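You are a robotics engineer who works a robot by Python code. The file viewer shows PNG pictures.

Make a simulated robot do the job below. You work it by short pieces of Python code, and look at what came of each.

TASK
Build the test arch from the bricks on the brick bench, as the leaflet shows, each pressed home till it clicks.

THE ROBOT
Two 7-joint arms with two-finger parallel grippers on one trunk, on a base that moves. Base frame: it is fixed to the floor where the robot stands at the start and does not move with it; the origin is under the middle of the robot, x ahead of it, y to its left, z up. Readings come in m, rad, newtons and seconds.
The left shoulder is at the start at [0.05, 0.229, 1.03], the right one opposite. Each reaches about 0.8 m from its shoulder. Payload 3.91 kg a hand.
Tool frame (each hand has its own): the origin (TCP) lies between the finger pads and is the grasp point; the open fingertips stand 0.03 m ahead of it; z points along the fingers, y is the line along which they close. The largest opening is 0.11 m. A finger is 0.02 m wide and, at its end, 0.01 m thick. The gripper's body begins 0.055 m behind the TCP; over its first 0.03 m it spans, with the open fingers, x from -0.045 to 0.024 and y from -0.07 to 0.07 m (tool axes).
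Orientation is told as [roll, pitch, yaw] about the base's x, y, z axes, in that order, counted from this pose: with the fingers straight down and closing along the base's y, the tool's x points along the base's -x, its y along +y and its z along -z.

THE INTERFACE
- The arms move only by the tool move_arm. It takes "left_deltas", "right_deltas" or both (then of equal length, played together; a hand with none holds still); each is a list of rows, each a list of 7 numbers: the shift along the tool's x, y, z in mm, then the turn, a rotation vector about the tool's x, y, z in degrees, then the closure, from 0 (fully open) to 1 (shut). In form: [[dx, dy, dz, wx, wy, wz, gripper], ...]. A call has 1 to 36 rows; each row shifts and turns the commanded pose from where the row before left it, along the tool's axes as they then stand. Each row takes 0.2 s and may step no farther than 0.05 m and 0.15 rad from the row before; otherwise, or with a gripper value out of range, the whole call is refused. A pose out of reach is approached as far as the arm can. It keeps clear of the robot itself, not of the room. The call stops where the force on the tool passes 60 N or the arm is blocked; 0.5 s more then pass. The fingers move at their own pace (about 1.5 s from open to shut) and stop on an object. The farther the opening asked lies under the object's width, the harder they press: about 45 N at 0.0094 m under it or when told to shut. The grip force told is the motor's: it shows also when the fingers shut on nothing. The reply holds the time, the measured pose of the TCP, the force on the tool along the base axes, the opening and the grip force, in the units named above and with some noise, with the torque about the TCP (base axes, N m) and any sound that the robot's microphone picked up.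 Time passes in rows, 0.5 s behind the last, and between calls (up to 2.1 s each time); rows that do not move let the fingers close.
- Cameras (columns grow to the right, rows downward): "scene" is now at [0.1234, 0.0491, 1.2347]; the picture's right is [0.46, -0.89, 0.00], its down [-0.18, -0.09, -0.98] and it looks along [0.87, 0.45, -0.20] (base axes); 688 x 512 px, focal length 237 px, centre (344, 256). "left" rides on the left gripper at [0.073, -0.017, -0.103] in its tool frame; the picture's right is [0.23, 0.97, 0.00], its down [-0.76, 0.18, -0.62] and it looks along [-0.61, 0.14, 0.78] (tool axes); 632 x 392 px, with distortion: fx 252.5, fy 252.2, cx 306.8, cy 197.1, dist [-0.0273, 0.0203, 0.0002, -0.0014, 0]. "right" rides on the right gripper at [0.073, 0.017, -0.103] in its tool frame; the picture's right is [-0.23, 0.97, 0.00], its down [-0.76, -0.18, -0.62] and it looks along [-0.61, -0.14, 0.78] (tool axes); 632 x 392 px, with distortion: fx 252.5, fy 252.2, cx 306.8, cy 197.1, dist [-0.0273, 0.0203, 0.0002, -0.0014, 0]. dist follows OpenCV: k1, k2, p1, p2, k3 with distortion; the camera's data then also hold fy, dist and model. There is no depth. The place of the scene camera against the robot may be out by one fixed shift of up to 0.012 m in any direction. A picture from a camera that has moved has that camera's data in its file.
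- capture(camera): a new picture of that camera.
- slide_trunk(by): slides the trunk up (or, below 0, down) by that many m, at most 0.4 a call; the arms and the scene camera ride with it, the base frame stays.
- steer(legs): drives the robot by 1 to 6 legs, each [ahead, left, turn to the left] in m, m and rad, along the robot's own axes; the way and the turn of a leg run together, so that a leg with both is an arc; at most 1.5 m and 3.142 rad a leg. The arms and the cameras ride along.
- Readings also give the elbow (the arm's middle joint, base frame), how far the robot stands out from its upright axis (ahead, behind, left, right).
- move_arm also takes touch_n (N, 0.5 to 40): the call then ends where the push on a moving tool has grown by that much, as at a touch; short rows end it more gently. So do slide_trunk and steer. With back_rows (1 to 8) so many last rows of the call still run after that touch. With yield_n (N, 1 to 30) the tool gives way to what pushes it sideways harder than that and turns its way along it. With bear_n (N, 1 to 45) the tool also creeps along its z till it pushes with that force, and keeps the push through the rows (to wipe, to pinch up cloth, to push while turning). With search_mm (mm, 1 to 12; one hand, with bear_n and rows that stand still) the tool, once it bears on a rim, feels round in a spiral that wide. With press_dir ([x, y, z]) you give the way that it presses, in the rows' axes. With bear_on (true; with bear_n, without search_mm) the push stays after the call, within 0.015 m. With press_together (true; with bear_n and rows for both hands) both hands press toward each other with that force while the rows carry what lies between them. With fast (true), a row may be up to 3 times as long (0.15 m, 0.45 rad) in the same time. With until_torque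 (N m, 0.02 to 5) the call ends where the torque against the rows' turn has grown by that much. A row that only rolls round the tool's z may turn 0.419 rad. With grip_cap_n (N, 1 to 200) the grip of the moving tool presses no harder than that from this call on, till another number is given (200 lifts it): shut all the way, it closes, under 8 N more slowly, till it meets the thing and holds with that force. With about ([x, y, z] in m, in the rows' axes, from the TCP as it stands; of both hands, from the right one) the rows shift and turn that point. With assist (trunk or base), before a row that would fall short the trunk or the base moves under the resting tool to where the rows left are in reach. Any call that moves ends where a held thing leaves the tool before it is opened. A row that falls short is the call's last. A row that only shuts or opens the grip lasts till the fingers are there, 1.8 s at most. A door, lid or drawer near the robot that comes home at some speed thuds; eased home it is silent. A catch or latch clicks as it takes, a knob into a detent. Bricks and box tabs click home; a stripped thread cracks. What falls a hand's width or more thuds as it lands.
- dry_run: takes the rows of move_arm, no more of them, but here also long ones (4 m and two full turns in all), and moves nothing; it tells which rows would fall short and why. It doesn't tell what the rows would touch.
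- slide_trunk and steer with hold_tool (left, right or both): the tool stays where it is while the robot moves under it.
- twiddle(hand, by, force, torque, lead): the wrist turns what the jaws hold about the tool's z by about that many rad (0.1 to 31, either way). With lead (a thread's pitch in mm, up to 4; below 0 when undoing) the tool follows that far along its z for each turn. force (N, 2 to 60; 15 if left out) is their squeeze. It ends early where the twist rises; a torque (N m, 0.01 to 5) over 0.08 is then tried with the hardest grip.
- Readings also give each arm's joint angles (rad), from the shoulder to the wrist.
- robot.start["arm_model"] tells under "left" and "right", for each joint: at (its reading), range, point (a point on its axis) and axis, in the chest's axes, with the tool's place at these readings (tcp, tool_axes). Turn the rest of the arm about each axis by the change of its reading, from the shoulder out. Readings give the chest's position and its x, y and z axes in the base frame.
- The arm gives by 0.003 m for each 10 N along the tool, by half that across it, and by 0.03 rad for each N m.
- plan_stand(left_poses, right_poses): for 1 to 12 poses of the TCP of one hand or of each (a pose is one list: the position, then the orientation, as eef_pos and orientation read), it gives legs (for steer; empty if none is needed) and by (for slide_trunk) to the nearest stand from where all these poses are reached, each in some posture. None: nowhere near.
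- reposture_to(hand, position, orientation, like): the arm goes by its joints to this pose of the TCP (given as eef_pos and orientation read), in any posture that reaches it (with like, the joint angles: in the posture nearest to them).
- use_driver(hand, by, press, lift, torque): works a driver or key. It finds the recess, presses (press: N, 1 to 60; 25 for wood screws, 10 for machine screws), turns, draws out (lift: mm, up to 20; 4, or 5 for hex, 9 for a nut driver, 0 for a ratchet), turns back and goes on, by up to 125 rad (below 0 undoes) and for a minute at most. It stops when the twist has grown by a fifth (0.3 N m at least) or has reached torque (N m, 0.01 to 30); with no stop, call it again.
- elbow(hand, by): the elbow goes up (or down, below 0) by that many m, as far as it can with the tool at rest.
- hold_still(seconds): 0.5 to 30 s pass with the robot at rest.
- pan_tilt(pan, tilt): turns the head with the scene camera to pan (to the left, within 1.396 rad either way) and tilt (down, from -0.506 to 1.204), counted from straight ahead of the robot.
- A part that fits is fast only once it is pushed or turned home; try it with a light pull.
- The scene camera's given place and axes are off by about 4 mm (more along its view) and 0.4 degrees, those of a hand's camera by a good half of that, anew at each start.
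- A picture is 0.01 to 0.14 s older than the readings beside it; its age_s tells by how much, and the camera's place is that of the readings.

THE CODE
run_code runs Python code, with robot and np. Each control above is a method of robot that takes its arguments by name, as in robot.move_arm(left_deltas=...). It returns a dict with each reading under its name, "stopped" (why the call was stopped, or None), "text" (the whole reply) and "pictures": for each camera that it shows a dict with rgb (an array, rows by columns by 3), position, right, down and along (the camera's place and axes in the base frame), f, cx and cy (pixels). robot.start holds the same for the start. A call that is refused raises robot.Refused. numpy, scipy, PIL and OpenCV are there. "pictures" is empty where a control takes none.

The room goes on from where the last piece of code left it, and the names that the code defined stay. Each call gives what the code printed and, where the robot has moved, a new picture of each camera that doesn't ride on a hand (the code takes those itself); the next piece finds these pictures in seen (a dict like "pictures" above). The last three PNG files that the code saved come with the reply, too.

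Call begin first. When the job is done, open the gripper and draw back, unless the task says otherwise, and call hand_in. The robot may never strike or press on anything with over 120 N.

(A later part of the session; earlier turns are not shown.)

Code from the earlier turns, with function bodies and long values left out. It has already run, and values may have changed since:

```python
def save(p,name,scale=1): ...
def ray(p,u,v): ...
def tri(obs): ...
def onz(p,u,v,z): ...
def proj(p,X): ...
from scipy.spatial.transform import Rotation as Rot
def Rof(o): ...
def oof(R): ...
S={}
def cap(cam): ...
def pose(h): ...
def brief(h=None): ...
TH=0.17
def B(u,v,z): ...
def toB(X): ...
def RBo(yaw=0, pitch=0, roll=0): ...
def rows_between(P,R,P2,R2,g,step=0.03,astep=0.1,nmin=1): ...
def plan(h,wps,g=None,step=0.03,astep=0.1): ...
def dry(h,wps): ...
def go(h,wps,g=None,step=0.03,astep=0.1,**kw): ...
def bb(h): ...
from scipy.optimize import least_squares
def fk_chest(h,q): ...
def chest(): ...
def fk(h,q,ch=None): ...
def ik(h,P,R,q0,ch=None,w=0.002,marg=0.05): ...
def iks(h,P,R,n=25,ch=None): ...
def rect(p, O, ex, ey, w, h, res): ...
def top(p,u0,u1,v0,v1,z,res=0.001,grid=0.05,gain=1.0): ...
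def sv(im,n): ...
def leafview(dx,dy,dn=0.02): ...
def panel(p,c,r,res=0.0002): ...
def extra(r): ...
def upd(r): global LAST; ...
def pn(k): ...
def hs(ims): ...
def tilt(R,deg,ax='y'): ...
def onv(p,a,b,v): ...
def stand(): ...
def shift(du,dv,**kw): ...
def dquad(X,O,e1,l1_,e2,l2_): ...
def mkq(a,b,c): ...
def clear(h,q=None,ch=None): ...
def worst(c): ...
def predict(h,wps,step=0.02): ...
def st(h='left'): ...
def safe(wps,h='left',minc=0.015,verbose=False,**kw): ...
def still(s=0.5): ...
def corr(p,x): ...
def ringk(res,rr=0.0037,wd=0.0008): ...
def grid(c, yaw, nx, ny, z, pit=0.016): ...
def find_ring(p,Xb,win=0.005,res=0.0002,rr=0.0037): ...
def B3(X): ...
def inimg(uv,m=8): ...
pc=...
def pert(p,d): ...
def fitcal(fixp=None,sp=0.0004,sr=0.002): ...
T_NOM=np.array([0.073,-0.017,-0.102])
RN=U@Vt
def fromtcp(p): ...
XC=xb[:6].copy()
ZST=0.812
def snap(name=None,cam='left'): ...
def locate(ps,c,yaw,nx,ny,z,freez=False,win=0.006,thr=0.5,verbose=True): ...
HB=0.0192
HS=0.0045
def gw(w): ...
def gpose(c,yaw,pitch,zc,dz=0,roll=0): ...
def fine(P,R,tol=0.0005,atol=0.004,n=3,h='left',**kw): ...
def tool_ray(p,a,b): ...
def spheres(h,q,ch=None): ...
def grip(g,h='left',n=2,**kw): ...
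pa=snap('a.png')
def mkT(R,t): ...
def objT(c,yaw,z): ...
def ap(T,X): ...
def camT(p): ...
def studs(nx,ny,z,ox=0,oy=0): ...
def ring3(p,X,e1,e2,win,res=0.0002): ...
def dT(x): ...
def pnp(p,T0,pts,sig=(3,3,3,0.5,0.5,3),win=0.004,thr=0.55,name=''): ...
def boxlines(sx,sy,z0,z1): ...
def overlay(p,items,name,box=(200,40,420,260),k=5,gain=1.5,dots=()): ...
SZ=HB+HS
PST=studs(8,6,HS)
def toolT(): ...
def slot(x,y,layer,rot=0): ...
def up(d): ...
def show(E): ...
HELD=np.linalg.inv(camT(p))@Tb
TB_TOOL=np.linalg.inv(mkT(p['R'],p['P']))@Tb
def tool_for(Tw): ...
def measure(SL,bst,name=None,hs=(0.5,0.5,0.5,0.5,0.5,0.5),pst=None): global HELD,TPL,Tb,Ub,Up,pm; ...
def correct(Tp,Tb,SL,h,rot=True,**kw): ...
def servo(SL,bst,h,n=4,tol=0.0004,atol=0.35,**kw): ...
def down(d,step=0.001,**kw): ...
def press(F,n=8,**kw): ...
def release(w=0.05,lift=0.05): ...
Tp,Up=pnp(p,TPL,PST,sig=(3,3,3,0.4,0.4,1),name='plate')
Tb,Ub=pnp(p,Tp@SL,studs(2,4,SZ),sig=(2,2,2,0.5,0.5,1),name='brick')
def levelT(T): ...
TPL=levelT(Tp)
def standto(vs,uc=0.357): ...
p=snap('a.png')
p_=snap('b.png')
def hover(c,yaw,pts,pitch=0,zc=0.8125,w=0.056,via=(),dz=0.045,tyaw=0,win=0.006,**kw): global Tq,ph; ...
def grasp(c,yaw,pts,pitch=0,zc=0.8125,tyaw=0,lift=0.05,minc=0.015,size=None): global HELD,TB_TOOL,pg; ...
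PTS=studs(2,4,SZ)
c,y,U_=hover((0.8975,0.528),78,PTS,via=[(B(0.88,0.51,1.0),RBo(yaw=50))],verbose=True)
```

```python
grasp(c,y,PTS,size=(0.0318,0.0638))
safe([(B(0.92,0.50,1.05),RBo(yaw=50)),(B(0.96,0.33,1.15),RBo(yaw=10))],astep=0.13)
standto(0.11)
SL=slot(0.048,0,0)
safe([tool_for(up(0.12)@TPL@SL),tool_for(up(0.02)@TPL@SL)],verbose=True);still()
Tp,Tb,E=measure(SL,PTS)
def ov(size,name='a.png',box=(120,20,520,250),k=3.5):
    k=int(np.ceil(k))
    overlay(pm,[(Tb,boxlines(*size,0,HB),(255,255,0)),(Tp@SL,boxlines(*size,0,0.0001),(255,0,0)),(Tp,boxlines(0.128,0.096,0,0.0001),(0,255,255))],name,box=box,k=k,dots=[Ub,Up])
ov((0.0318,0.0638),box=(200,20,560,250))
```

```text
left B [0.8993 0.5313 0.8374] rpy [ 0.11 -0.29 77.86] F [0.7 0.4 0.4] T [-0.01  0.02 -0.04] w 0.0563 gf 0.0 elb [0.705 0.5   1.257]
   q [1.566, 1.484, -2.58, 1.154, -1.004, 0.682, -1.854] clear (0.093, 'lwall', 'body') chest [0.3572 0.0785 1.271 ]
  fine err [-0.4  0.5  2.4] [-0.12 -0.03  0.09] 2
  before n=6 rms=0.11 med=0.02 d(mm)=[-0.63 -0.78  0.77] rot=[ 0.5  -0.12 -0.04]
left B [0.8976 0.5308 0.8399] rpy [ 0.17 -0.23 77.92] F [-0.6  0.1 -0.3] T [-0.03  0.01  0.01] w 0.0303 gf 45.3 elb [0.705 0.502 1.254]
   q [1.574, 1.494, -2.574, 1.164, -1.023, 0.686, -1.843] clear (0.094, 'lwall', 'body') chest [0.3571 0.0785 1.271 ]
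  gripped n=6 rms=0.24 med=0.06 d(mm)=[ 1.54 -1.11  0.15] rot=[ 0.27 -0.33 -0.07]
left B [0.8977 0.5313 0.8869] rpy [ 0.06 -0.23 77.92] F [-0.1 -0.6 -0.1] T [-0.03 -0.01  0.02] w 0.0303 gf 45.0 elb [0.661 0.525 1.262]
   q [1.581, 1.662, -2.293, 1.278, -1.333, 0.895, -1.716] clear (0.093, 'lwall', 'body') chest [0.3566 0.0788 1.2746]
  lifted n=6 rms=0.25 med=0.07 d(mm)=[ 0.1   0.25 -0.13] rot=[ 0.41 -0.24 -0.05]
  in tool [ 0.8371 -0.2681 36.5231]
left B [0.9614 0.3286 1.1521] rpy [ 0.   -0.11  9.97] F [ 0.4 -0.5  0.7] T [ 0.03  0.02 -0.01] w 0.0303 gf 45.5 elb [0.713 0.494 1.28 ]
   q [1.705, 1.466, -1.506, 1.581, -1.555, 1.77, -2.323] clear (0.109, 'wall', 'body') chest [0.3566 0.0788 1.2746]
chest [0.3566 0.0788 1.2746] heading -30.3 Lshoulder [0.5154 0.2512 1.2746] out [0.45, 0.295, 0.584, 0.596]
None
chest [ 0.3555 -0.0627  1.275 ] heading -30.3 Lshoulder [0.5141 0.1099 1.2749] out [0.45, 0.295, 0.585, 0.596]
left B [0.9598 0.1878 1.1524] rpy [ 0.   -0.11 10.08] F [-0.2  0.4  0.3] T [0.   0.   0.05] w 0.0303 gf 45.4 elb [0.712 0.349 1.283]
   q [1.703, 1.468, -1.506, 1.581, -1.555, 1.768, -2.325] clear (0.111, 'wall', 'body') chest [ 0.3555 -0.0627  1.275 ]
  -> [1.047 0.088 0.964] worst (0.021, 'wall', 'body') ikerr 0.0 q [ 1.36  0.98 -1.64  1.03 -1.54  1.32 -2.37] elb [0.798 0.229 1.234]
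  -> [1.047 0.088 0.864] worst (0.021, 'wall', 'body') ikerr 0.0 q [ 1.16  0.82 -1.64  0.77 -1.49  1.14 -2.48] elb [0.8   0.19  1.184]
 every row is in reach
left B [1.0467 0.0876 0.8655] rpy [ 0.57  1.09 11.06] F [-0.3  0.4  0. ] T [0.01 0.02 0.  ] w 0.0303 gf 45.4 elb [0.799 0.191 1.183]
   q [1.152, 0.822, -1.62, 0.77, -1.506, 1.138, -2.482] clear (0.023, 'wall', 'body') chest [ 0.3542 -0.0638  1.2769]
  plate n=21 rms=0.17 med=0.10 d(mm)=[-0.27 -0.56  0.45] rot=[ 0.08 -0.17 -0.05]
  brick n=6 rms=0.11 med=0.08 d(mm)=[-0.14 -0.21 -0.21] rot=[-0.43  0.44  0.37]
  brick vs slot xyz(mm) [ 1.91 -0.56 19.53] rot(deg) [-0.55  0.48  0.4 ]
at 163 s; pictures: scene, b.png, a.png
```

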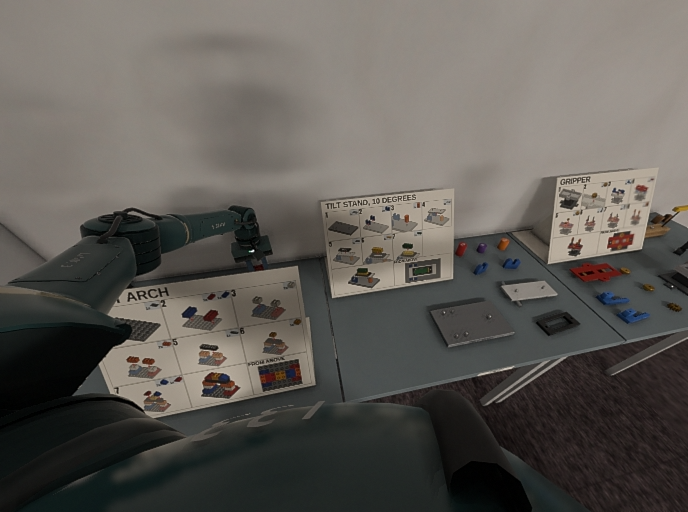

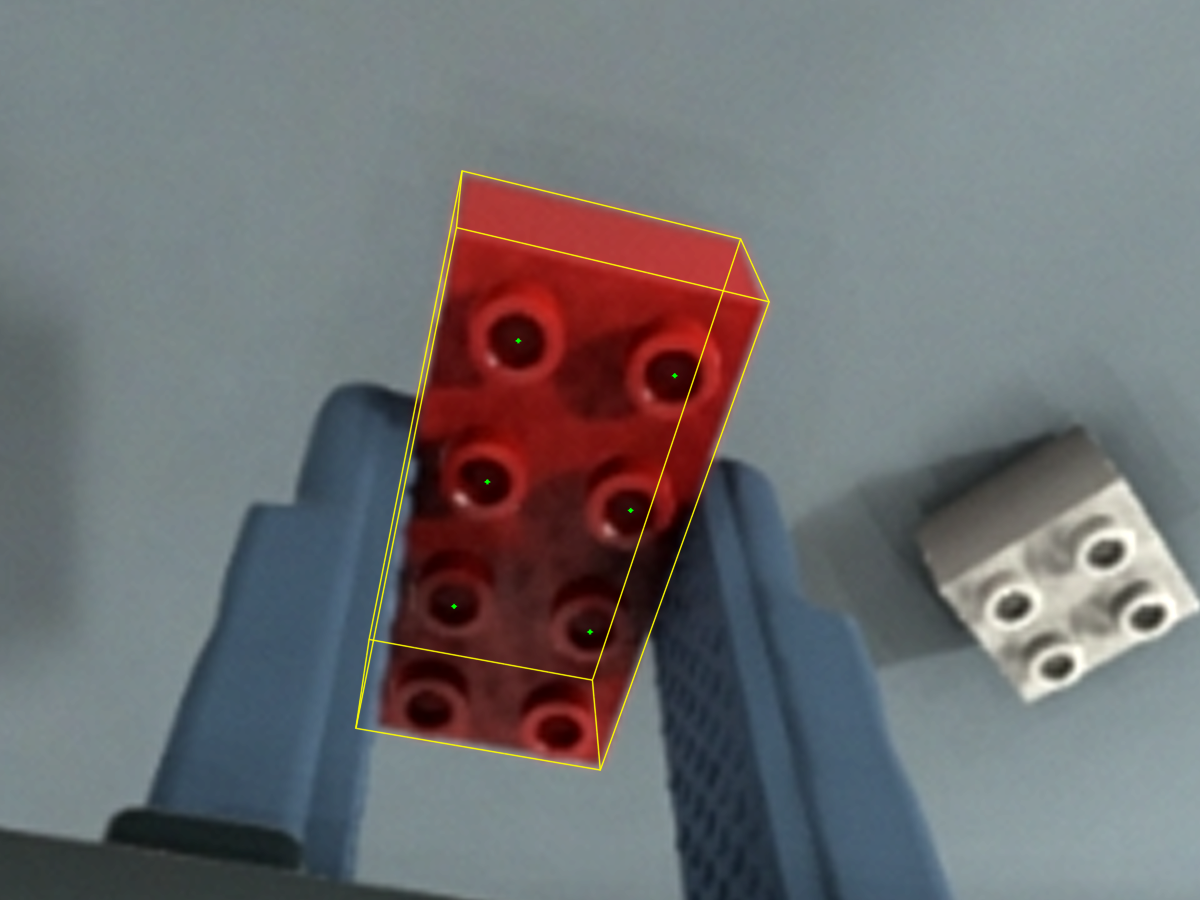

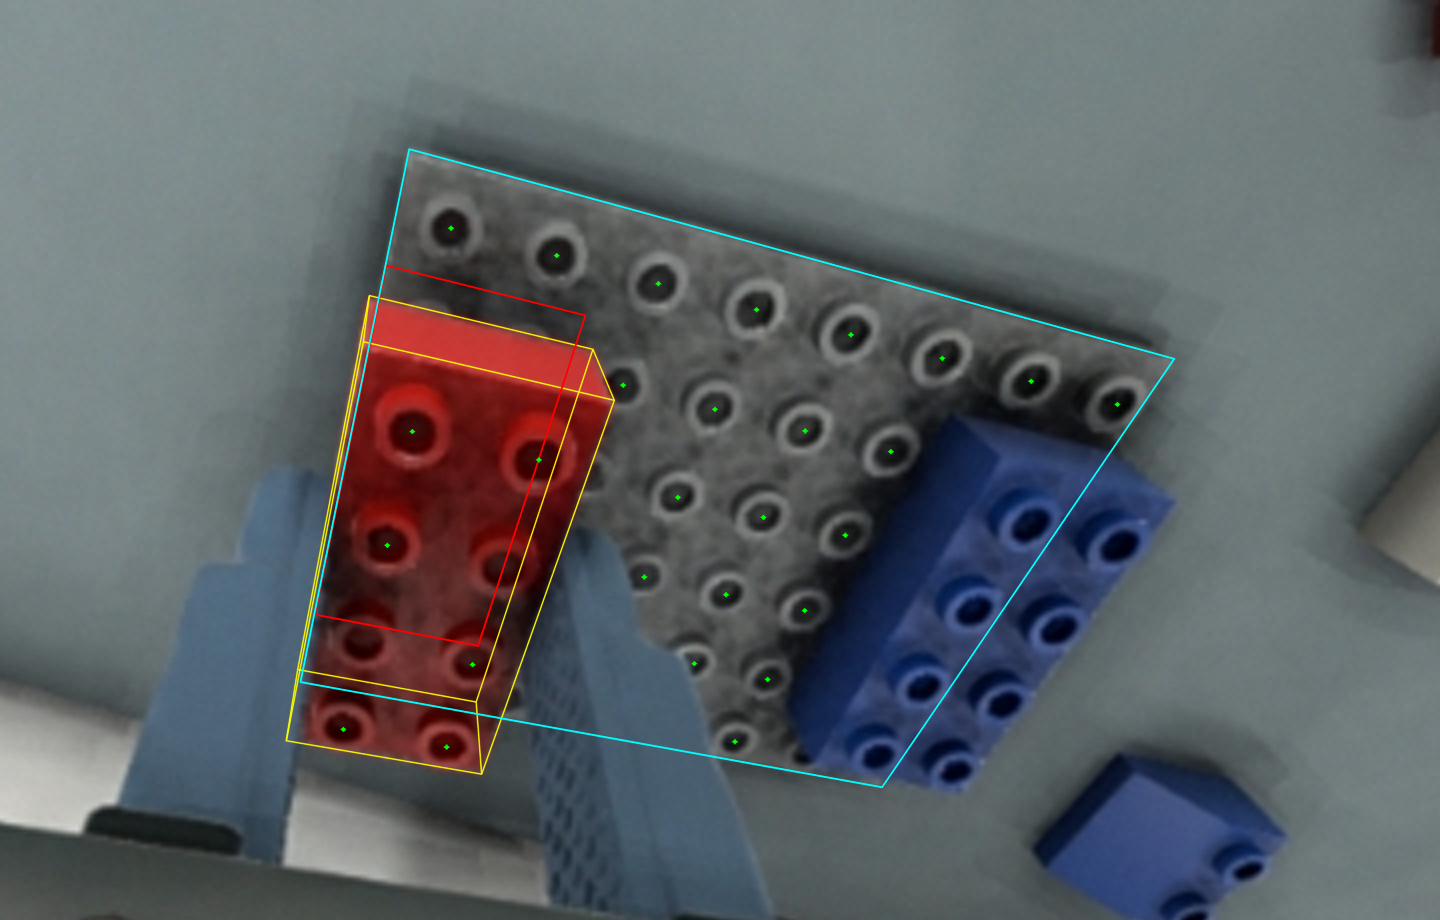

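```python
CT=mkT(RN,T_NOM)@mkT(Rot.from_rotvec(XC[3:]).as_matrix(),XC[:3])   # camera in tool
def anchor(pgr,HELD,tyaw=0):
    # brick was level at the grasp and lies flat on the pads
    zup=pgr['R'].T@np.array([0,0,1.]);zup[1]=0;zup/=np.linalg.norm(zup)
    xb_=np.array([0,-1.,0]);Rb=np.stack([xb_,np.cross(zup,xb_),zup],1)@Rot.from_euler('z',-tyaw,degrees=True).as_matrix()
    Rc=CT[:3,:3].T@Rb
    top_=HELD[:3,3]+HELD[:3,2]*SZ
    print('  anchor change deg',np.degrees(Rot.from_matrix(Rc.T@HELD[:3,:3]).as_rotvec()).round(2))
    return mkT(Rc,top_-Rc[:,2]*SZ)
HELD=anchor(pg,HELD)
HSIG=(0.6,0.6,0.6,0.2,0.15,0.2)
Tb,Ub=pnp(pm,camT(pm)@HELD,PTS,sig=HSIG,win=0.003,thr=0.45,name='brick')
print(CT@np.linalg.inv(camT(pm))@Tb)
Tp,Tb,E=servo(SL,PTS,0.0065,hs=HSIG)
ov((0.0318,0.0638),box=(200,20,560,250))
```

```text
anchor change deg [ 1.19 -0.65 -0.37]
  brick n=8 rms=0.14 med=0.06 d(mm)=[ 0.15 -0.17  0.28] rot=[ 0.28 -0.01  0.1 ]
[[-0.0018 -1.      0.0009  0.0007]
 [-1.      0.0018  0.0002 -0.0005]
 [-0.0002 -0.0009 -1.      0.0371]
 [ 0.      0.      0.      1.    ]]
  plate n=21 rms=0.18 med=0.09 d(mm)=[-0.21 -0.57  0.46] rot=[ 0.09 -0.22 -0.05]
  brick n=6 rms=0.13 med=0.06 d(mm)=[ 0.13 -0.23  0.33] rot=[0.25 0.02 0.1 ]
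  brick vs slot xyz(mm) [ 1.92 -0.95 20.13] rot(deg) [-1.06  0.75  0.5 ]
  plate n=19 rms=0.22 med=0.13 d(mm)=[-0.94 -0.21  1.33] rot=[ 0.04 -0.31 -0.11]
  brick n=5 rms=0.12 med=0.05 d(mm)=[ 0.14 -0.27  0.28] rot=[0.17 0.05 0.04]
  brick vs slot xyz(mm) [ 0.1  -0.82  5.69] rot(deg) [-0.35 -0.05 -0.06]
  plate n=19 rms=0.19 med=0.11 d(mm)=[-0.73  0.21  0.68] rot=[-0.08 -0.28 -0.09]
  brick n=5 rms=0.14 med=0.03 d(mm)=[ 0.14 -0.24  0.26] rot=[0.18 0.04 0.04]
  brick vs slot xyz(mm) [-0.74  0.71  5.67] rot(deg) [ 0.37  0.23 -0.04]
  plate n=19 rms=0.23 med=0.13 d(mm)=[-1.03  0.31  0.44] rot=[-0.14 -0.23 -0.11]
  brick n=5 rms=0.12 med=0.04 d(mm)=[ 0.16 -0.28  0.3 ] rot=[0.16 0.03 0.04]
  brick vs slot xyz(mm) [0.4  0.17 6.58] rot(deg) [-0.29  0.01 -0.07]
  plate n=18 rms=0.17 med=0.12 d(mm)=[ 0.43 -0.49  0.91] rot=[ 0.   -0.46 -0.17]
  brick n=5 rms=0.13 med=0.04 d(mm)=[ 0.15 -0.25  0.26] rot=[0.17 0.04 0.05]
  brick vs slot xyz(mm) [-0.21 -0.57  6.29] rot(deg) [ 0.12 -0.03  0.02]
left B [1.0449 0.0898 0.8525] rpy [-0.46 -0.17 10.49] F [-0.   0.5  0.5] T [-0.02  0.02  0.03] w 0.0303 gf 45.3 elb [0.797 0.193 1.179]
   q [1.122, 0.826, -1.614, 0.77, -1.508, 1.084, -2.494] clear (0.026, 'leaf', 'fore') chest [ 0.3544 -0.0639  1.2769]
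at 168 s; pictures: scene, a.png
```

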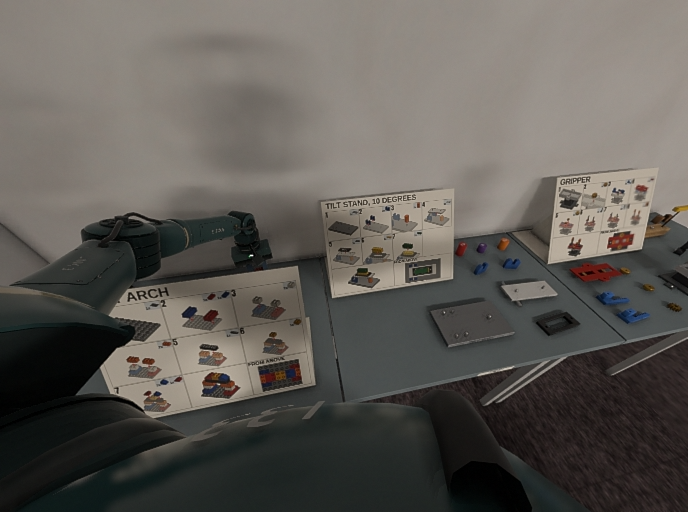

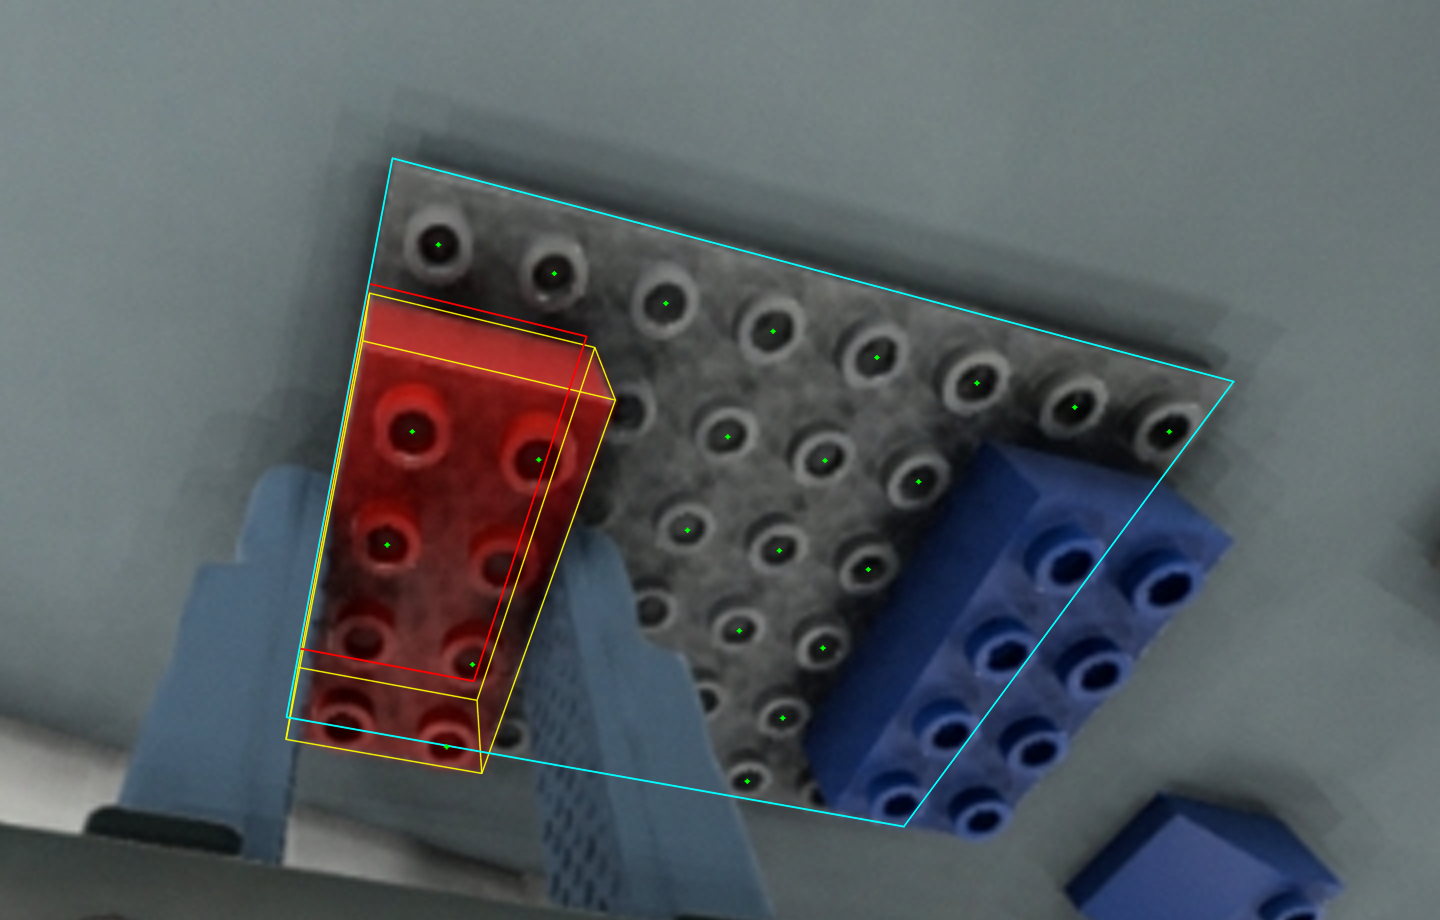

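```python
def touchdown(d=0.008):
    global Tp,Tb,E
    down(d,touch_n=5);still();print('F',S['left_mean force']);Tp,Tb,E=measure(SL,PTS,hs=HSIG,pst=PREF)
PREF=None
touchdown()
if np.abs(E[:2,3]).max()<0.0009:
    r=press(30);Tp,Tb,E=measure(SL,PTS,hs=HSIG)
```

```text
>> stopped in row 7 (left hand): the force on the tool changed by as much as was asked; the commanded pose now lies on the row's line, as far along as the tool got
STOP stopped in row 7 (left hand): the force on the tool changed by as much as was asked; the commanded pose now lies on the row's line, as far along as the tool got
F [-0.31, -0.12, 0.45]
  plate n=18 rms=0.15 med=0.10 d(mm)=[-0.53 -0.71  1.09] rot=[ 0.02 -0.42 -0.21]
  brick n=6 rms=0.15 med=0.05 d(mm)=[ 0.15 -0.25  0.31] rot=[0.21 0.   0.1 ]
  brick vs slot xyz(mm) [-0.16  0.05  3.15] rot(deg) [ 0.21 -0.13  0.15]
  >> heard: click
left B [1.0456 0.0895 0.8442] rpy [-0.23 -0.4  10.71] F [-5.4  1.8 28.5] T [0.18 0.26 0.  ] w 0.0303 gf 44.7 elb [0.798 0.181 1.172]
   q [1.103, 0.784, -1.604, 0.689, -1.494, 1.082, -2.536] clear (0.019, 'leaf', 'fore') chest [ 0.3512 -0.0638  1.2763]
  plate n=19 rms=0.21 med=0.11 d(mm)=[-0.9   0.47  1.91] rot=[ 0.1  -0.33 -0.04]
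  brick n=7 rms=0.13 med=0.05 d(mm)=[ 0.12 -0.17  0.22] rot=[ 0.18 -0.01  0.14]
  brick vs slot xyz(mm) [-0.14  0.16 -0.17] rot(deg) [0.2  0.05 0.22]
at 172 s; pictures: scene
```

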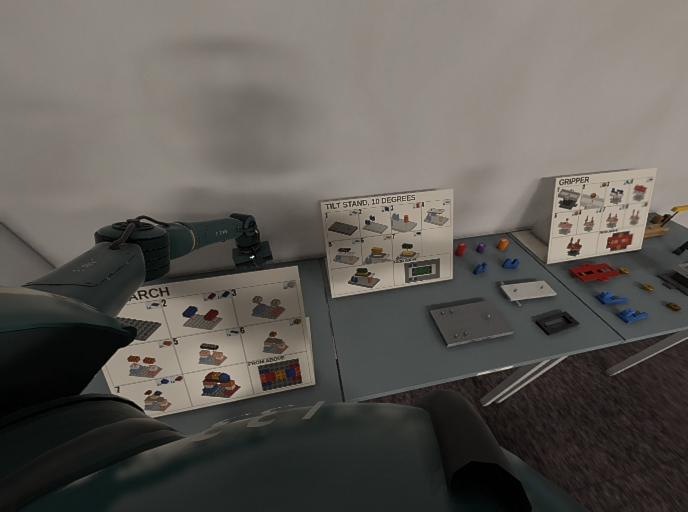

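```python
def ease(target=4):
    for i in range(4):
        still();F=np.array(S['left_mean force'])
        print('  F',toB(F).round(1),'pos',toB(pose('left')[0]))
        if F[2]<target+2: break
        d=np.array([F[0]*0.0003,F[1]*0.0003,(F[2]-target)*0.00036]);P,R=pose('left');go('left',[(P+d,R)],step=0.004)
def release(w=0.05,lift=0.05):
    global TPL
    ease();grip(gw(w));P,R=pose('left');go('left',[(P+[0,0,lift],R)],step=0.012);st()
def check(placed,name='a.png',pst=None):
    global TPL,pc
    still();pc=snap(name)
    Tp,Up=pnp(pc,TPL,PST if pst is None else pst,sig=(3,3,3,0.4,0.4,1),name='plate')
    for nm,sl,pts in placed: pnp(pc,Tp@sl,pts,sig=(2,2,2,0.3,0.3,1),thr=0.5,name=nm)
    TPL=levelT(Tp);print('  plate now',toB(TPL[:3,3]),np.degrees(np.arctan2(TPL[1,0],TPL[0,0])-TH)+90)
release()
check([('red',SL,PTS),('blue',slot(-0.048,0,0),PTS)])
```

```text
F [-4.9  1.4 29.2] pos [1.0456 0.0895 0.8442]
  F [ 2.6 -0.5  9.7] pos [1.0452 0.0894 0.8443]
  F [1.5 0.1 6.6] pos [1.0447 0.0895 0.8454]
  F [ 0.1 -0.6  7.2] pos [1.0446 0.0896 0.8454]
left B [1.0457 0.0898 0.8935] rpy [-0.46 -0.4  10.49] F [ 0.3  0.5 -0.5] T [ 0.01  0.03 -0.01] w 0.0505 gf 0.0 elb [0.795 0.217 1.196]
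   q [1.206, 0.922, -1.604, 0.93, -1.552, 1.169, -2.421] clear (0.025, 'wall', 'body') chest [ 0.3546 -0.064   1.2706]
  plate n=21 rms=0.15 med=0.07 d(mm)=[-2.82  0.59  2.21] rot=[-0.06 -0.4  -0.19]
  red n=8 rms=0.10 med=0.07 d(mm)=[ 0.   -0.29  0.42] rot=[-0.19  0.03  0.2 ]
  blue n=7 rms=0.04 med=0.03 d(mm)=[ 0.16 -0.07  0.36] rot=[-0.11  0.32  0.22]
  plate now [1.0366 0.1375 0.8075] 10.527132348172046
at 179 s; pictures: scene, a.png
```

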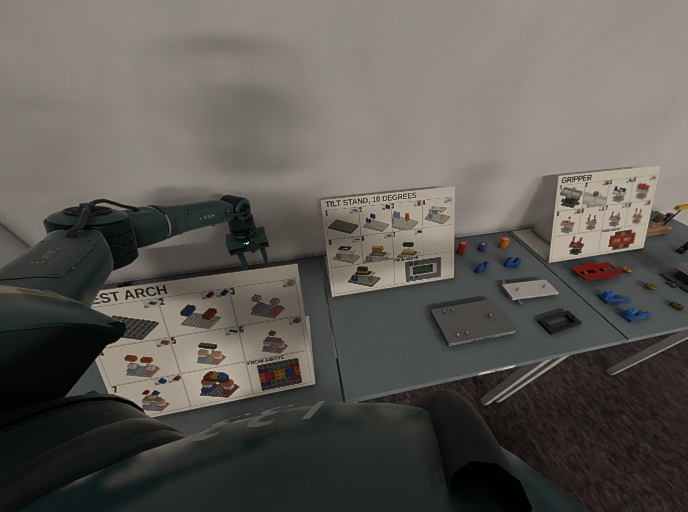

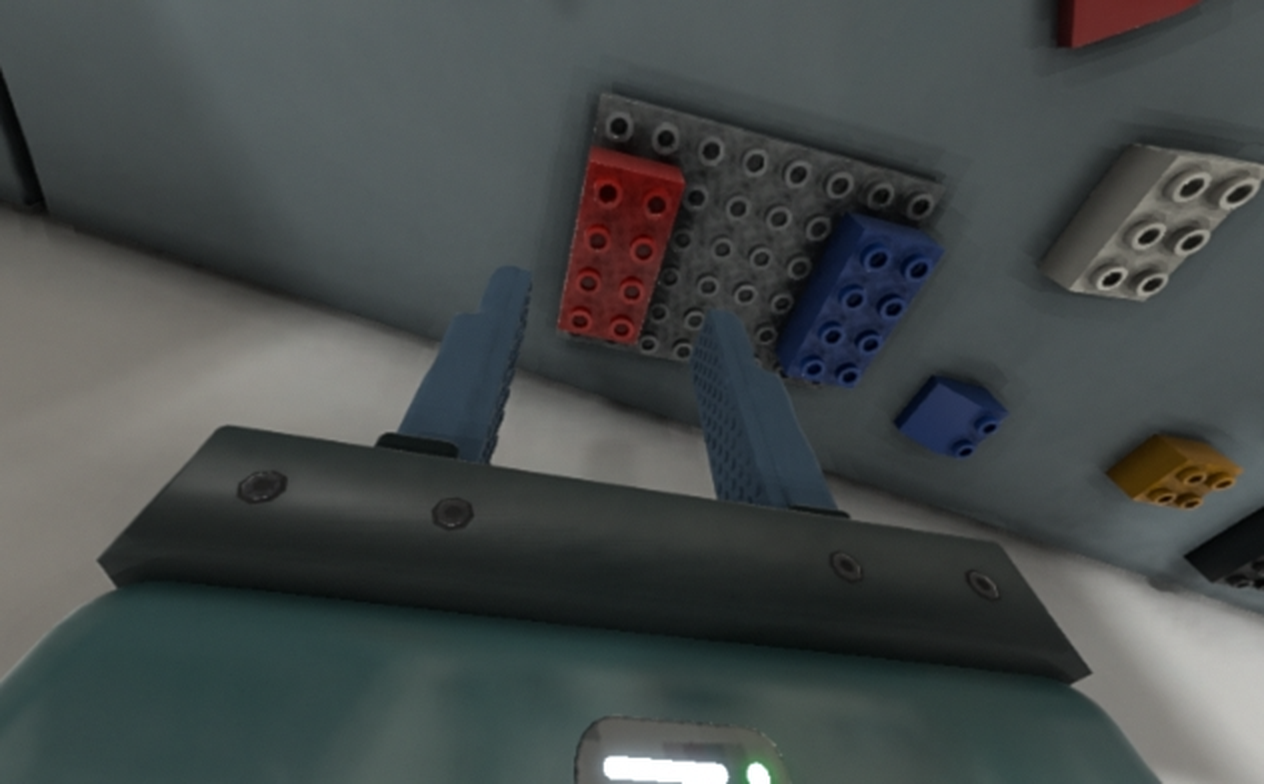

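```python
def grasp(c,yaw,pts,pitch=0,zc=0.8125,tyaw=0,lift=0.05,minc=0.015,size=None):
    global HELD,TB_TOOL,pg
    P,R=gpose(c,yaw+tyaw,pitch,zc)
    r=safe([(P,R)],step=0.01,touch_n=6,minc=minc)
    if r['stopped']: snap('a.png');raise RuntimeError('touched')
    fine(P,R,tol=0.0012,atol=0.007);still();p=snap()
    T,U_=pnp(p,objT(c,yaw,0.8015),pts,sig=(3,3,1.2,0.2,0.2,3),thr=0.45,name='before')
    grip(1.0);still();st();pg=snap()
    Tb,U_=pnp(pg,T,pts,sig=(2,2,1,0.2,0.2,2),thr=0.45,name='gripped')
    HELD=anchor(pg,np.linalg.inv(camT(pg))@Tb,tyaw)
    P,R=pose('left');go('left',[(P+[0,0,lift],R)],step=0.015);still();st();p=snap()
    Tb,U_=pnp(p,camT(p)@HELD,pts,sig=(1,1,1,0.05,0.05,0.1),win=0.003,thr=0.45,name='lifted')
    HELD=np.linalg.inv(camT(p))@Tb;TB_TOOL=CT@HELD
    print('  in tool',TB_TOOL[:3,3]*1000)
    if size: overlay(p,[(Tb,boxlines(*size,0,HB),(255,255,0))],'b.png',box=(200,60,440,240),k=4,dots=[U_])
def toleft(vs=0.255):
    P,R=pose('left');b=toB(P)
    safe([(B(min(b[0],1.02),b[1],1.0),R),(B(0.96,0.20,1.15),RBo(yaw=10))],astep=0.13);standto(vs)
def toright(vs):
    safe([(B(0.96,0.33,1.15),RBo(yaw=10))],astep=0.13);standto(vs)
toleft()
PTS=studs(2,2,SZ);SIZE=(0.0318,0.0318)
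c,y,U_=hover((0.809,0.570),50,PTS,via=[(B(0.88,0.52,1.12),RBo(yaw=30)),(B(0.82,0.56,0.98),RBo(yaw=50))],verbose=True)
overlay(ph,[(Tq,boxlines(*SIZE,0,HB),(255,255,0))],'a.png',box=(150,0,480,240),k=3,dots=[U_]);
```

```text
left B [0.9615 0.1994 1.1517] rpy [0.   0.   9.85] F [ 0.4 -1.4 -0.1] T [ 0.03 -0.01  0.02] w 0.0505 gf 0.1 elb [0.711 0.351 1.276]
   q [1.609, 1.482, -1.388, 1.562, -1.571, 1.791, -2.36] clear (0.11, 'wall', 'body') chest [ 0.3548 -0.0641  1.2706]
chest [ 0.3548 -0.0641  1.2706] heading -30.3 Lshoulder [0.5134 0.1084 1.2706] out [0.445, 0.295, 0.591, 0.596]
None
chest [0.3558 0.0821 1.2711] heading -30.1 Lshoulder [0.514  0.2551 1.2712] out [0.445, 0.295, 0.59, 0.597]
left B [0.9601 0.3467 1.152 ] rpy [ 0.11  0.06 10.14] F [-1.5  0.2 -0.7] T [-0.01 -0.03 -0.01] w 0.0505 gf 0.1 elb [0.708 0.499 1.273]
   q [1.607, 1.48, -1.389, 1.562, -1.571, 1.792, -2.358] clear (0.11, 'wall', 'body') chest [0.3558 0.0821 1.2711]
  -> [0.88 0.52 1.12] worst (0.062, 'lwall', 'upper') ikerr 0.0 q [ 1.58  1.93 -1.46  1.6  -1.57  1.7  -2.42] elb [0.584 0.558 1.273]
  -> [0.82 0.56 0.98] worst (0.05, 'lwall', 'body') ikerr 0.0 q [ 1.58  2.09 -1.89  1.65 -1.6   1.25 -2.18] elb [0.535 0.565 1.264]
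  -> [0.809 0.57  0.882] worst (0.04, 'lwall', 'body') ikerr 0.0 q [ 1.66  1.98 -2.28  1.49 -1.56  0.94 -2.23] elb [0.565 0.561 1.248]
 every row is in reach
left B [0.8098 0.5695 0.8819] rpy [-0.06  0.34 50.19] F [-0.6 -0.1  0.3] T [-0.02 -0.03 -0.02] w 0.0564 gf 0.0 elb [0.569 0.56  1.25 ]
   q [1.604, 1.976, -2.239, 1.501, -1.531, 0.932, -2.224] clear (0.039, 'lwall', 'body') chest [0.3563 0.0833 1.266 ]
  loose n=4 rms=0.05 med=0.02 d(mm)=[0.68 0.88 0.91] rot=[ 0.17  0.06 -8.79]
  brick at [0.8101 0.5702 0.8024] 41.21
at 188 s; pictures: scene, a.png
```

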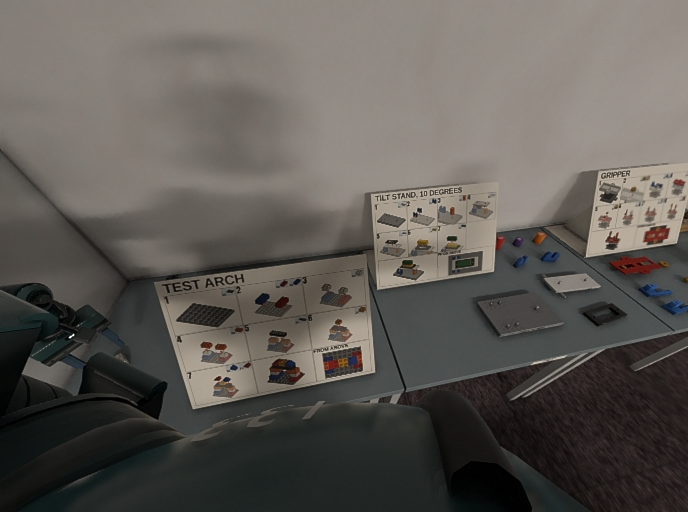

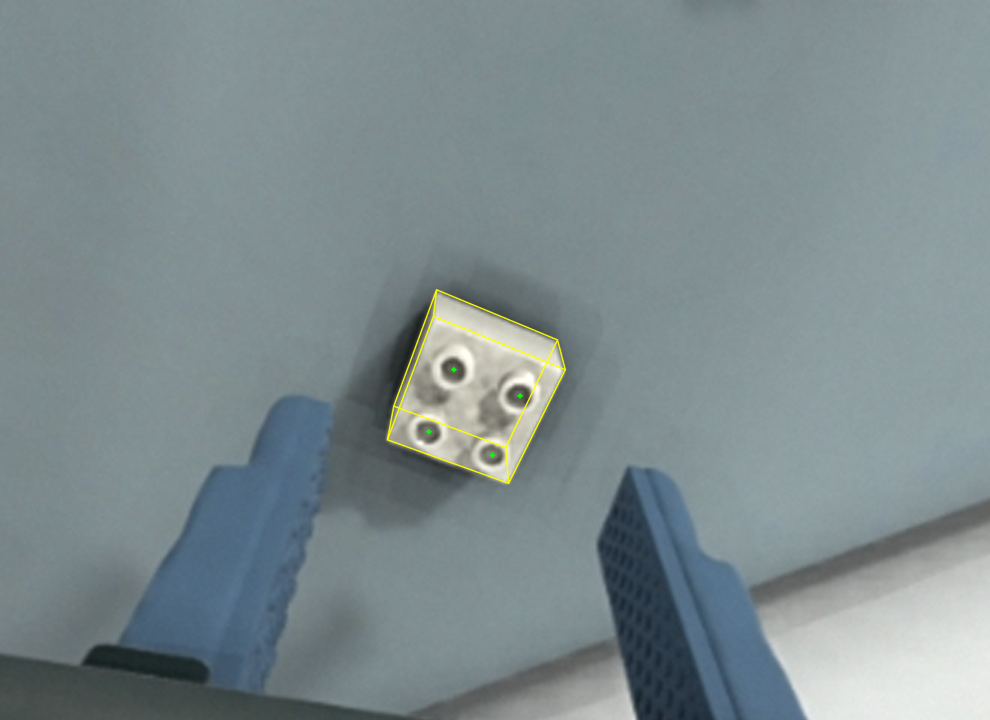

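```python
grasp(c,y,PTS,size=SIZE)
safe([(B(0.84,0.54,1.0),RBo(yaw=35)),(B(0.90,0.50,1.14),RBo(yaw=20))],astep=0.13)
toright(0.15)
SL=slot(-0.048,0,1)
PREF=np.vstack([PST,studs(2,4,SZ,-0.048),studs(2,4,SZ,0.048)])
safe([tool_for(up(0.12)@TPL@SL),tool_for(up(0.02)@TPL@SL)],verbose=True);still()
Tp,Tb,E=measure(SL,PTS,hs=HSIG,pst=PREF)
ov(SIZE,box=(60,20,420,250))
```

```text
left B [0.8107 0.571  0.8377] rpy [ 0.11 -0.06 41.14] F [-0.  -0.1 -0.4] T [0.   0.02 0.01] w 0.0564 gf 0.1 elb [0.609 0.552 1.248]
   q [1.599, 1.829, -2.459, 1.388, -1.374, 0.728, -2.423] clear (0.037, 'lwall', 'body') chest [0.3566 0.0835 1.2664]
  fine err [0.6 0.7 0.2] [ 0.12  0.03 -0.08] 0
  before n=4 rms=0.10 med=0.07 d(mm)=[-0.1  -0.54  0.97] rot=[ 0.21 -0.03 -0.05]
left B [0.8106 0.5708 0.8379] rpy [ 0.17 -0.06 41.31] F [-0.   0.4 -0.2] T [ 0.01  0.04 -0.01] w 0.0303 gf 44.9 elb [0.609 0.553 1.249]
   q [1.599, 1.829, -2.457, 1.388, -1.375, 0.728, -2.423] clear (0.037, 'lwall', 'body') chest [0.3566 0.0835 1.2664]
  gripped n=4 rms=0.21 med=0.07 d(mm)=[ 0.21  0.84 -0.08] rot=[ 1.68 -0.04  0.12]
  anchor change deg [ 1.83 -0.1   0.04]
left B [0.8118 0.5718 0.8873] rpy [ 0.17 -0.06 41.31] F [0.3 0.5 0.1] T [0.04 0.02 0.  ] w 0.0303 gf 44.7 elb [0.582 0.557 1.266]
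   q [1.466, 1.934, -2.178, 1.496, -1.463, 0.873, -2.384] clear (0.036, 'lwall', 'body') chest [0.3556 0.0834 1.2701]
  lifted n=4 rms=0.41 med=0.13 d(mm)=[-0.04 -0.01 -0.41] rot=[ 0.01 -0.    0.01]
  in tool [ 2.216  -0.1189 36.3778]
left B [0.897  0.4967 1.1394] rpy [-0.11 -0.23 19.88] F [-0.6  0.8  0.6] T [-0.03  0.02  0.  ] w 0.0303 gf 44.9 elb [0.605 0.555 1.278]
   q [1.492, 1.864, -1.33, 1.592, -1.545, 1.733, -2.538] clear (0.067, 'lwall', 'upper') chest [0.3563 0.0833 1.2707]
left B [0.9603 0.3308 1.1499] rpy [ 0.23 -0.17 10.03] F [ 0.3 -0.8 -0.7] T [0.02 0.03 0.03] w 0.0303 gf 45.3 elb [0.717 0.492 1.272]
   q [1.466, 1.449, -1.232, 1.583, -1.585, 1.806, -2.311] clear (0.11, 'wall', 'body') chest [0.3564 0.0832 1.2706]
chest [0.3564 0.0832 1.2706] heading -30.1 Lshoulder [0.5146 0.2562 1.2706] out [0.453, 0.295, 0.585, 0.596]
None
chest [ 0.3552 -0.0248  1.2702] heading -30.0 Lshoulder [0.5131 0.1485 1.2703] out [0.453, 0.295, 0.585, 0.597]
left B [0.9585 0.2247 1.1512] rpy [ 0.29 -0.11 10.03] F [-0.3  0.1 -0.1] T [ 0.03  0.04 -0.03] w 0.0303 gf 45.0 elb [0.714 0.385 1.271]
   q [1.466, 1.45, -1.234, 1.583, -1.585, 1.806, -2.313] clear (0.112, 'wall', 'body') chest [ 0.3552 -0.0248  1.2702]
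  -> [1.03  0.185 0.983] worst (0.04, 'wall', 'body') ikerr 0.0 q [ 1.22  1.16 -1.38  1.19 -1.65  1.4  -2.41] elb [0.767 0.322 1.226]
  -> [1.03  0.185 0.883] worst (0.031, 'leaf', 'fore') ikerr 0.0 q [ 1.05  1.04 -1.41  1.   -1.63  1.19 -2.48] elb [0.774 0.295 1.187]
 every row is in reach
left B [1.0289 0.1845 0.8822] rpy [ 0.17 -0.34 10.43] F [ 0.1  0.4 -0.5] T [-0.01 -0.02  0.  ] w 0.0303 gf 45.1 elb [0.774 0.298 1.186]
   q [1.026, 1.042, -1.375, 1.018, -1.662, 1.19, -2.466] clear (0.028, 'leaf', 'fore') chest [ 0.3551 -0.0246  1.2702]
  plate n=33 rms=0.18 med=0.11 d(mm)=[1.06 0.12 2.21] rot=[ 0.1  -0.    0.28]
brick too few studs
Traceback (most recent call last):
  File "code50", line 8, in <module>
    Tp,Tb,E=measure(SL,PTS,hs=HSIG,pst=PREF)
            ~~~~~~~^^^^^^^^^^^^^^^^^^^^^^^^^
  File "code37", line 18, in measure
    E=np.linalg.inv(Tp@SL)@Tb
      ~~~~~~~~~~~~~~~~~~~~^~~
ValueError: matmul: Input operand 1 does not have enough dimensions (has 0, gufunc core with signature (n?,k),(k,m?)->(n?,m?) requires 1)
at 204 s; pictures: scene, b.png
```

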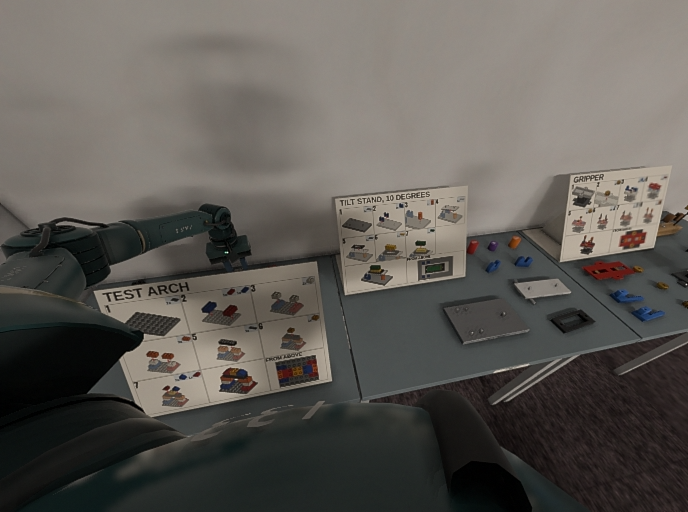

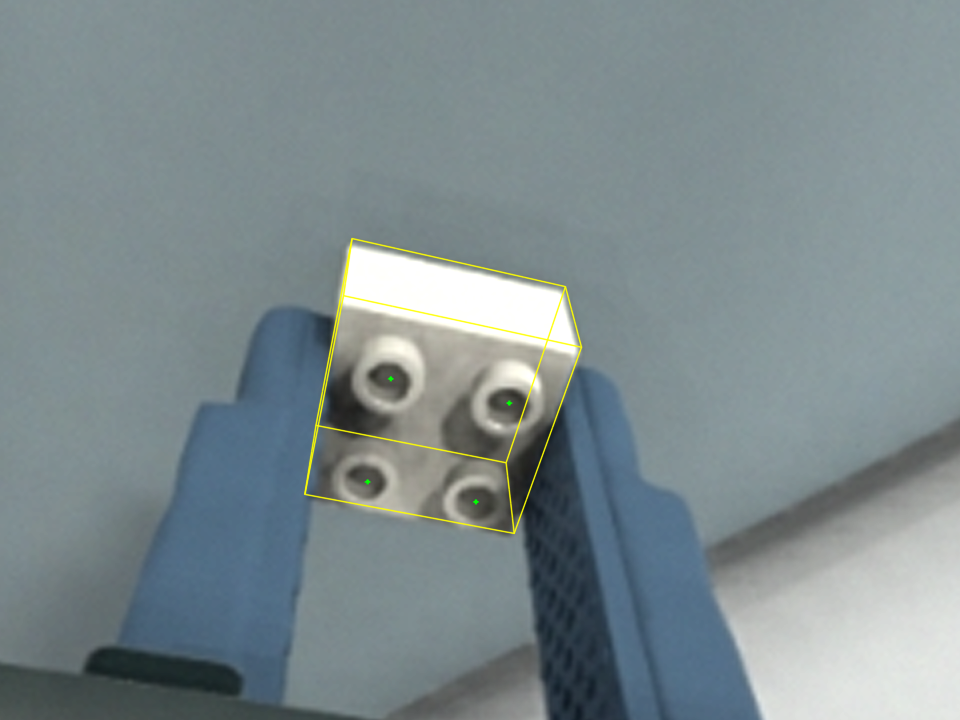

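```python
from scipy.ndimage import map_coordinates,gaussian_filter
DIM=dict(gap=0.0002,HS=0.0045,ri=0.0029,ro=0.0047)
def model_pts(nx,ny,d,slope=False):
    # list of (point, tangent, kind, normals of the two adjoining faces); stud tops stay at z=SZ
    sx=nx*0.016-d['gap'];sy=ny*0.016-d['gap'];z1=SZ-d['HS'];z0=z1-HB;out=[]
    def seg(a,b,n1,n2,kind,ns):
        a=np.array(a);b=np.array(b);t=(b-a)/np.linalg.norm(b-a)
        for s in np.linspace(0.12,0.88,ns): out.append((a+(b-a)*s,t,kind,n1,n2))
    cs=[(-sx/2,-sy/2),(sx/2,-sy/2),(sx/2,sy/2),(-sx/2,sy/2)];ns_=[(0,-1,0),(1,0,0),(0,1,0),(-1,0,0)]
    for i in range(4):
        a,b=cs[i],cs[(i+1)%4];n=int((nx if i%2==0 else ny)*6)
        seg((*a,z1),(*b,z1),ns_[i],(0,0,1),'top%d'%i,n);seg((*a,z0),(*b,z0),ns_[i],(0,0,-1),'bot%d'%i,n)
        seg((*a,z0),(*a,z1),ns_[i],ns_[i-1],'ver%d'%i,4)
    for s in studs(nx,ny,SZ):
        for a in np.linspace(0,2*np.pi,16,endpoint=False):
            out.append((s+d['ri']*np.array([np.cos(a),np.sin(a),0]),np.array([-np.sin(a),np.cos(a),0]),'hole',(0,0,1),(0,0,1)))
    return out
def edge_obs(p,T,mp,rng,skip=(),mask=None):
    img=gaussian_filter(np.sqrt(p['rgb'].astype(np.float32)+5),(0.5,0.5,0))
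    cam=ap(np.linalg.inv(T),p['position']);I_=[];Q=[];N=[]
    ss=np.arange(-rng-0.5,rng+0.51,0.25)
    for i,(X,t,kind,n1,n2) in enumerate(mp):
        if kind in skip: continue
        v=cam-X;v/=np.linalg.norm(v);f1=v@n1;f2=v@n2
        if max(f1,f2)<0.02: continue
        if kind[:3] in('bot','ver') and max(f1,f2 if kind[:3]=='ver' else -1)<0.12: continue
        if kind[:3]=='top' and 0<f1<0.12: continue
        uv=proj(p,ap(T,np.array([X,X+t*1e-4])));q=uv[0]
        if not inimg(q,4) or (mask is not None and not mask(q,X)): continue
        tt=uv[1]-uv[0];tt/=np.linalg.norm(tt);n=np.array([-tt[1],tt[0]])
        if kind=='hole':
            cc=proj(p,ap(T,np.array([X+np.cross(t,[0,0,1])*1e-4])))[0]-q
            if n@cc<0:n=-n
        pts=q+ss[:,None]*n;pr=np.stack([map_coordinates(img[...,c],[pts[:,1],pts[:,0]],order=3,prefilter=False,mode='nearest') for c in range(3)],1)
        g=np.gradient(pr,axis=0)
        g=g.sum(1) if kind=='hole' else np.linalg.norm(g,axis=1)
        j=2+g[2:-2].argmax()
        if g[j]<0.04 or g[j]<g[j-1] or g[j]<g[j+1]: continue
        dj=0.5*(g[j-1]-g[j+1])/(g[j-1]-2*g[j]+g[j+1]-1e-9)
        I_.append(i);Q.append(q+(ss[j]+dj*0.25)*n);N.append(n)
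    return np.array(I_),np.array(Q),np.array(N)
def efit(p,T0,nx,ny,sig=(2,2,2,0.2,0.2,0.3),skip=(),free=False,name='',mask=None,mpf=None,rngs=(2.5,1.5,1.0)):
    sg=np.r_[np.array(sig[:3])/1000,np.radians(sig[3:])];x=np.zeros(9);mpf=mpf or model_pts
    def dd(y): return dict(gap=DIM['gap']+y[6],HS=DIM['HS']+y[7],ri=DIM['ri']+y[8])
    sd=np.array([1e-3,1e-3,1e-3]) if free else np.array([1e-6,1e-6,2e-4])
    m0=mpf(nx,ny,dd(np.zeros(9)));X0=np.array([m[0] for m in m0])
    J=[(np.array([m[0] for m in mpf(nx,ny,dd(np.eye(9)[k]*1e-4))])-X0)/1e-4 for k in(6,7,8)]
    for rng in rngs:
        I_,Q,N=edge_obs(p,T0@dT(x),mpf(nx,ny,dd(x)),rng,skip,mask)
        def f(y):
            X=X0[I_]+y[6]*J[0][I_]+y[7]*J[1][I_]+y[8]*J[2][I_]
            return np.r_[((proj(p,ap(T0@dT(y),X))-Q)*N).sum(1)/0.3,y[:6]/sg,y[6:]/sd]
        def loss(z):
            r=np.stack([np.log1p(z),1/(1+z),-1/(1+z)**2]);r[0,-9:]=z[-9:];r[1,-9:]=1;r[2,-9:]=0;return r
        s=least_squares(f,x,loss=loss,x_scale=np.r_[[1e-3]*6,sd]);x=s.x
    e=s.fun[:-9]*0.3;kinds=np.array([m0[i][2] for i in I_])
    print('  %s n=%d med=%.2f d(mm)=%s rot=%s dims=%s'%(name,len(I_),np.median(abs(e)),(x[:3]*1000).round(2),np.degrees(x[3:6]).round(2),(x[6:]*1000).round(2)),{k:(int((kinds==k).sum()),round(float(np.median(e[kinds==k])),2)) for k in sorted(set(kinds.tolist()))} if free else '')
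    return T0@dT(x),Q
T1,Q1=efit(pa,objT([1.0548,-0.0442],18.55,0.8261-SZ),2,4,free=True,name='blue',sig=(3,3,3,0.5,0.5,1))
T2,Q2=efit(ph,Tq,2,2,free=True,name='white',sig=(3,3,3,0.5,0.5,1))
T3,Q3=efit(pg,camT(pg)@HELD,2,2,free=True,name='whiteheld')
T4,Q4=efit(pm,camT(pm)@HELD,2,2,free=True,name='whiteheld2')
sv(hs([overlay(pa,[],None,box=(265,90,360,215),k=6,dots=[Q1]),overlay(pg,[],None,box=(265,100,360,215),k=6,dots=[Q3],gain=1),overlay(pm,[],None,box=(265,100,360,215),k=6,dots=[Q4])]),'a.png')
```

```text
blue n=195 med=0.12 d(mm)=[ 0.09 -0.19  0.17] rot=[-0.23 -0.17 -0.02] dims=[ 0.71 -0.83 -0.22] {'bot0': (12, -0.03), 'hole': (128, 0.01), 'top0': (12, 0.03), 'top2': (12, 0.03), 'top3': (24, 0.04), 'ver0': (4, -0.05), 'ver1': (3, -0.26)}
  white n=119 med=0.09 d(mm)=[ 0.27 -0.48  0.55] rot=[-1.01 -0.18  0.22] dims=[ 0.74 -1.49 -0.16] {'bot0': (12, -0.11), 'hole': (64, -0.0), 'top0': (12, 0.16), 'top2': (11, 0.01), 'top3': (12, -0.01), 'ver0': (4, 0.01), 'ver1': (4, -0.56)}
  whiteheld n=117 med=0.14 d(mm)=[ 0.3  -0.07  0.87] rot=[-0.29 -0.09  0.05] dims=[ 0.63 -0.86 -0.11] {'bot0': (12, -0.11), 'hole': (64, 0.0), 'top0': (12, 0.29), 'top2': (12, 0.02), 'top3': (9, 0.08), 'ver0': (4, 0.12), 'ver1': (4, -0.8)}
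  whiteheld2 n=117 med=0.15 d(mm)=[0.4  0.12 0.79] rot=[-0.34 -0.14  0.15] dims=[ 0.27 -0.52 -0.07] {'bot0': (12, -0.12), 'hole': (64, -0.02), 'top0': (12, 0.24), 'top2': (12, 0.03), 'top3': (9, -0.04), 'ver0': (4, 0.06), 'ver1': (4, -0.5)}
at 204 s; pictures: a.png
```

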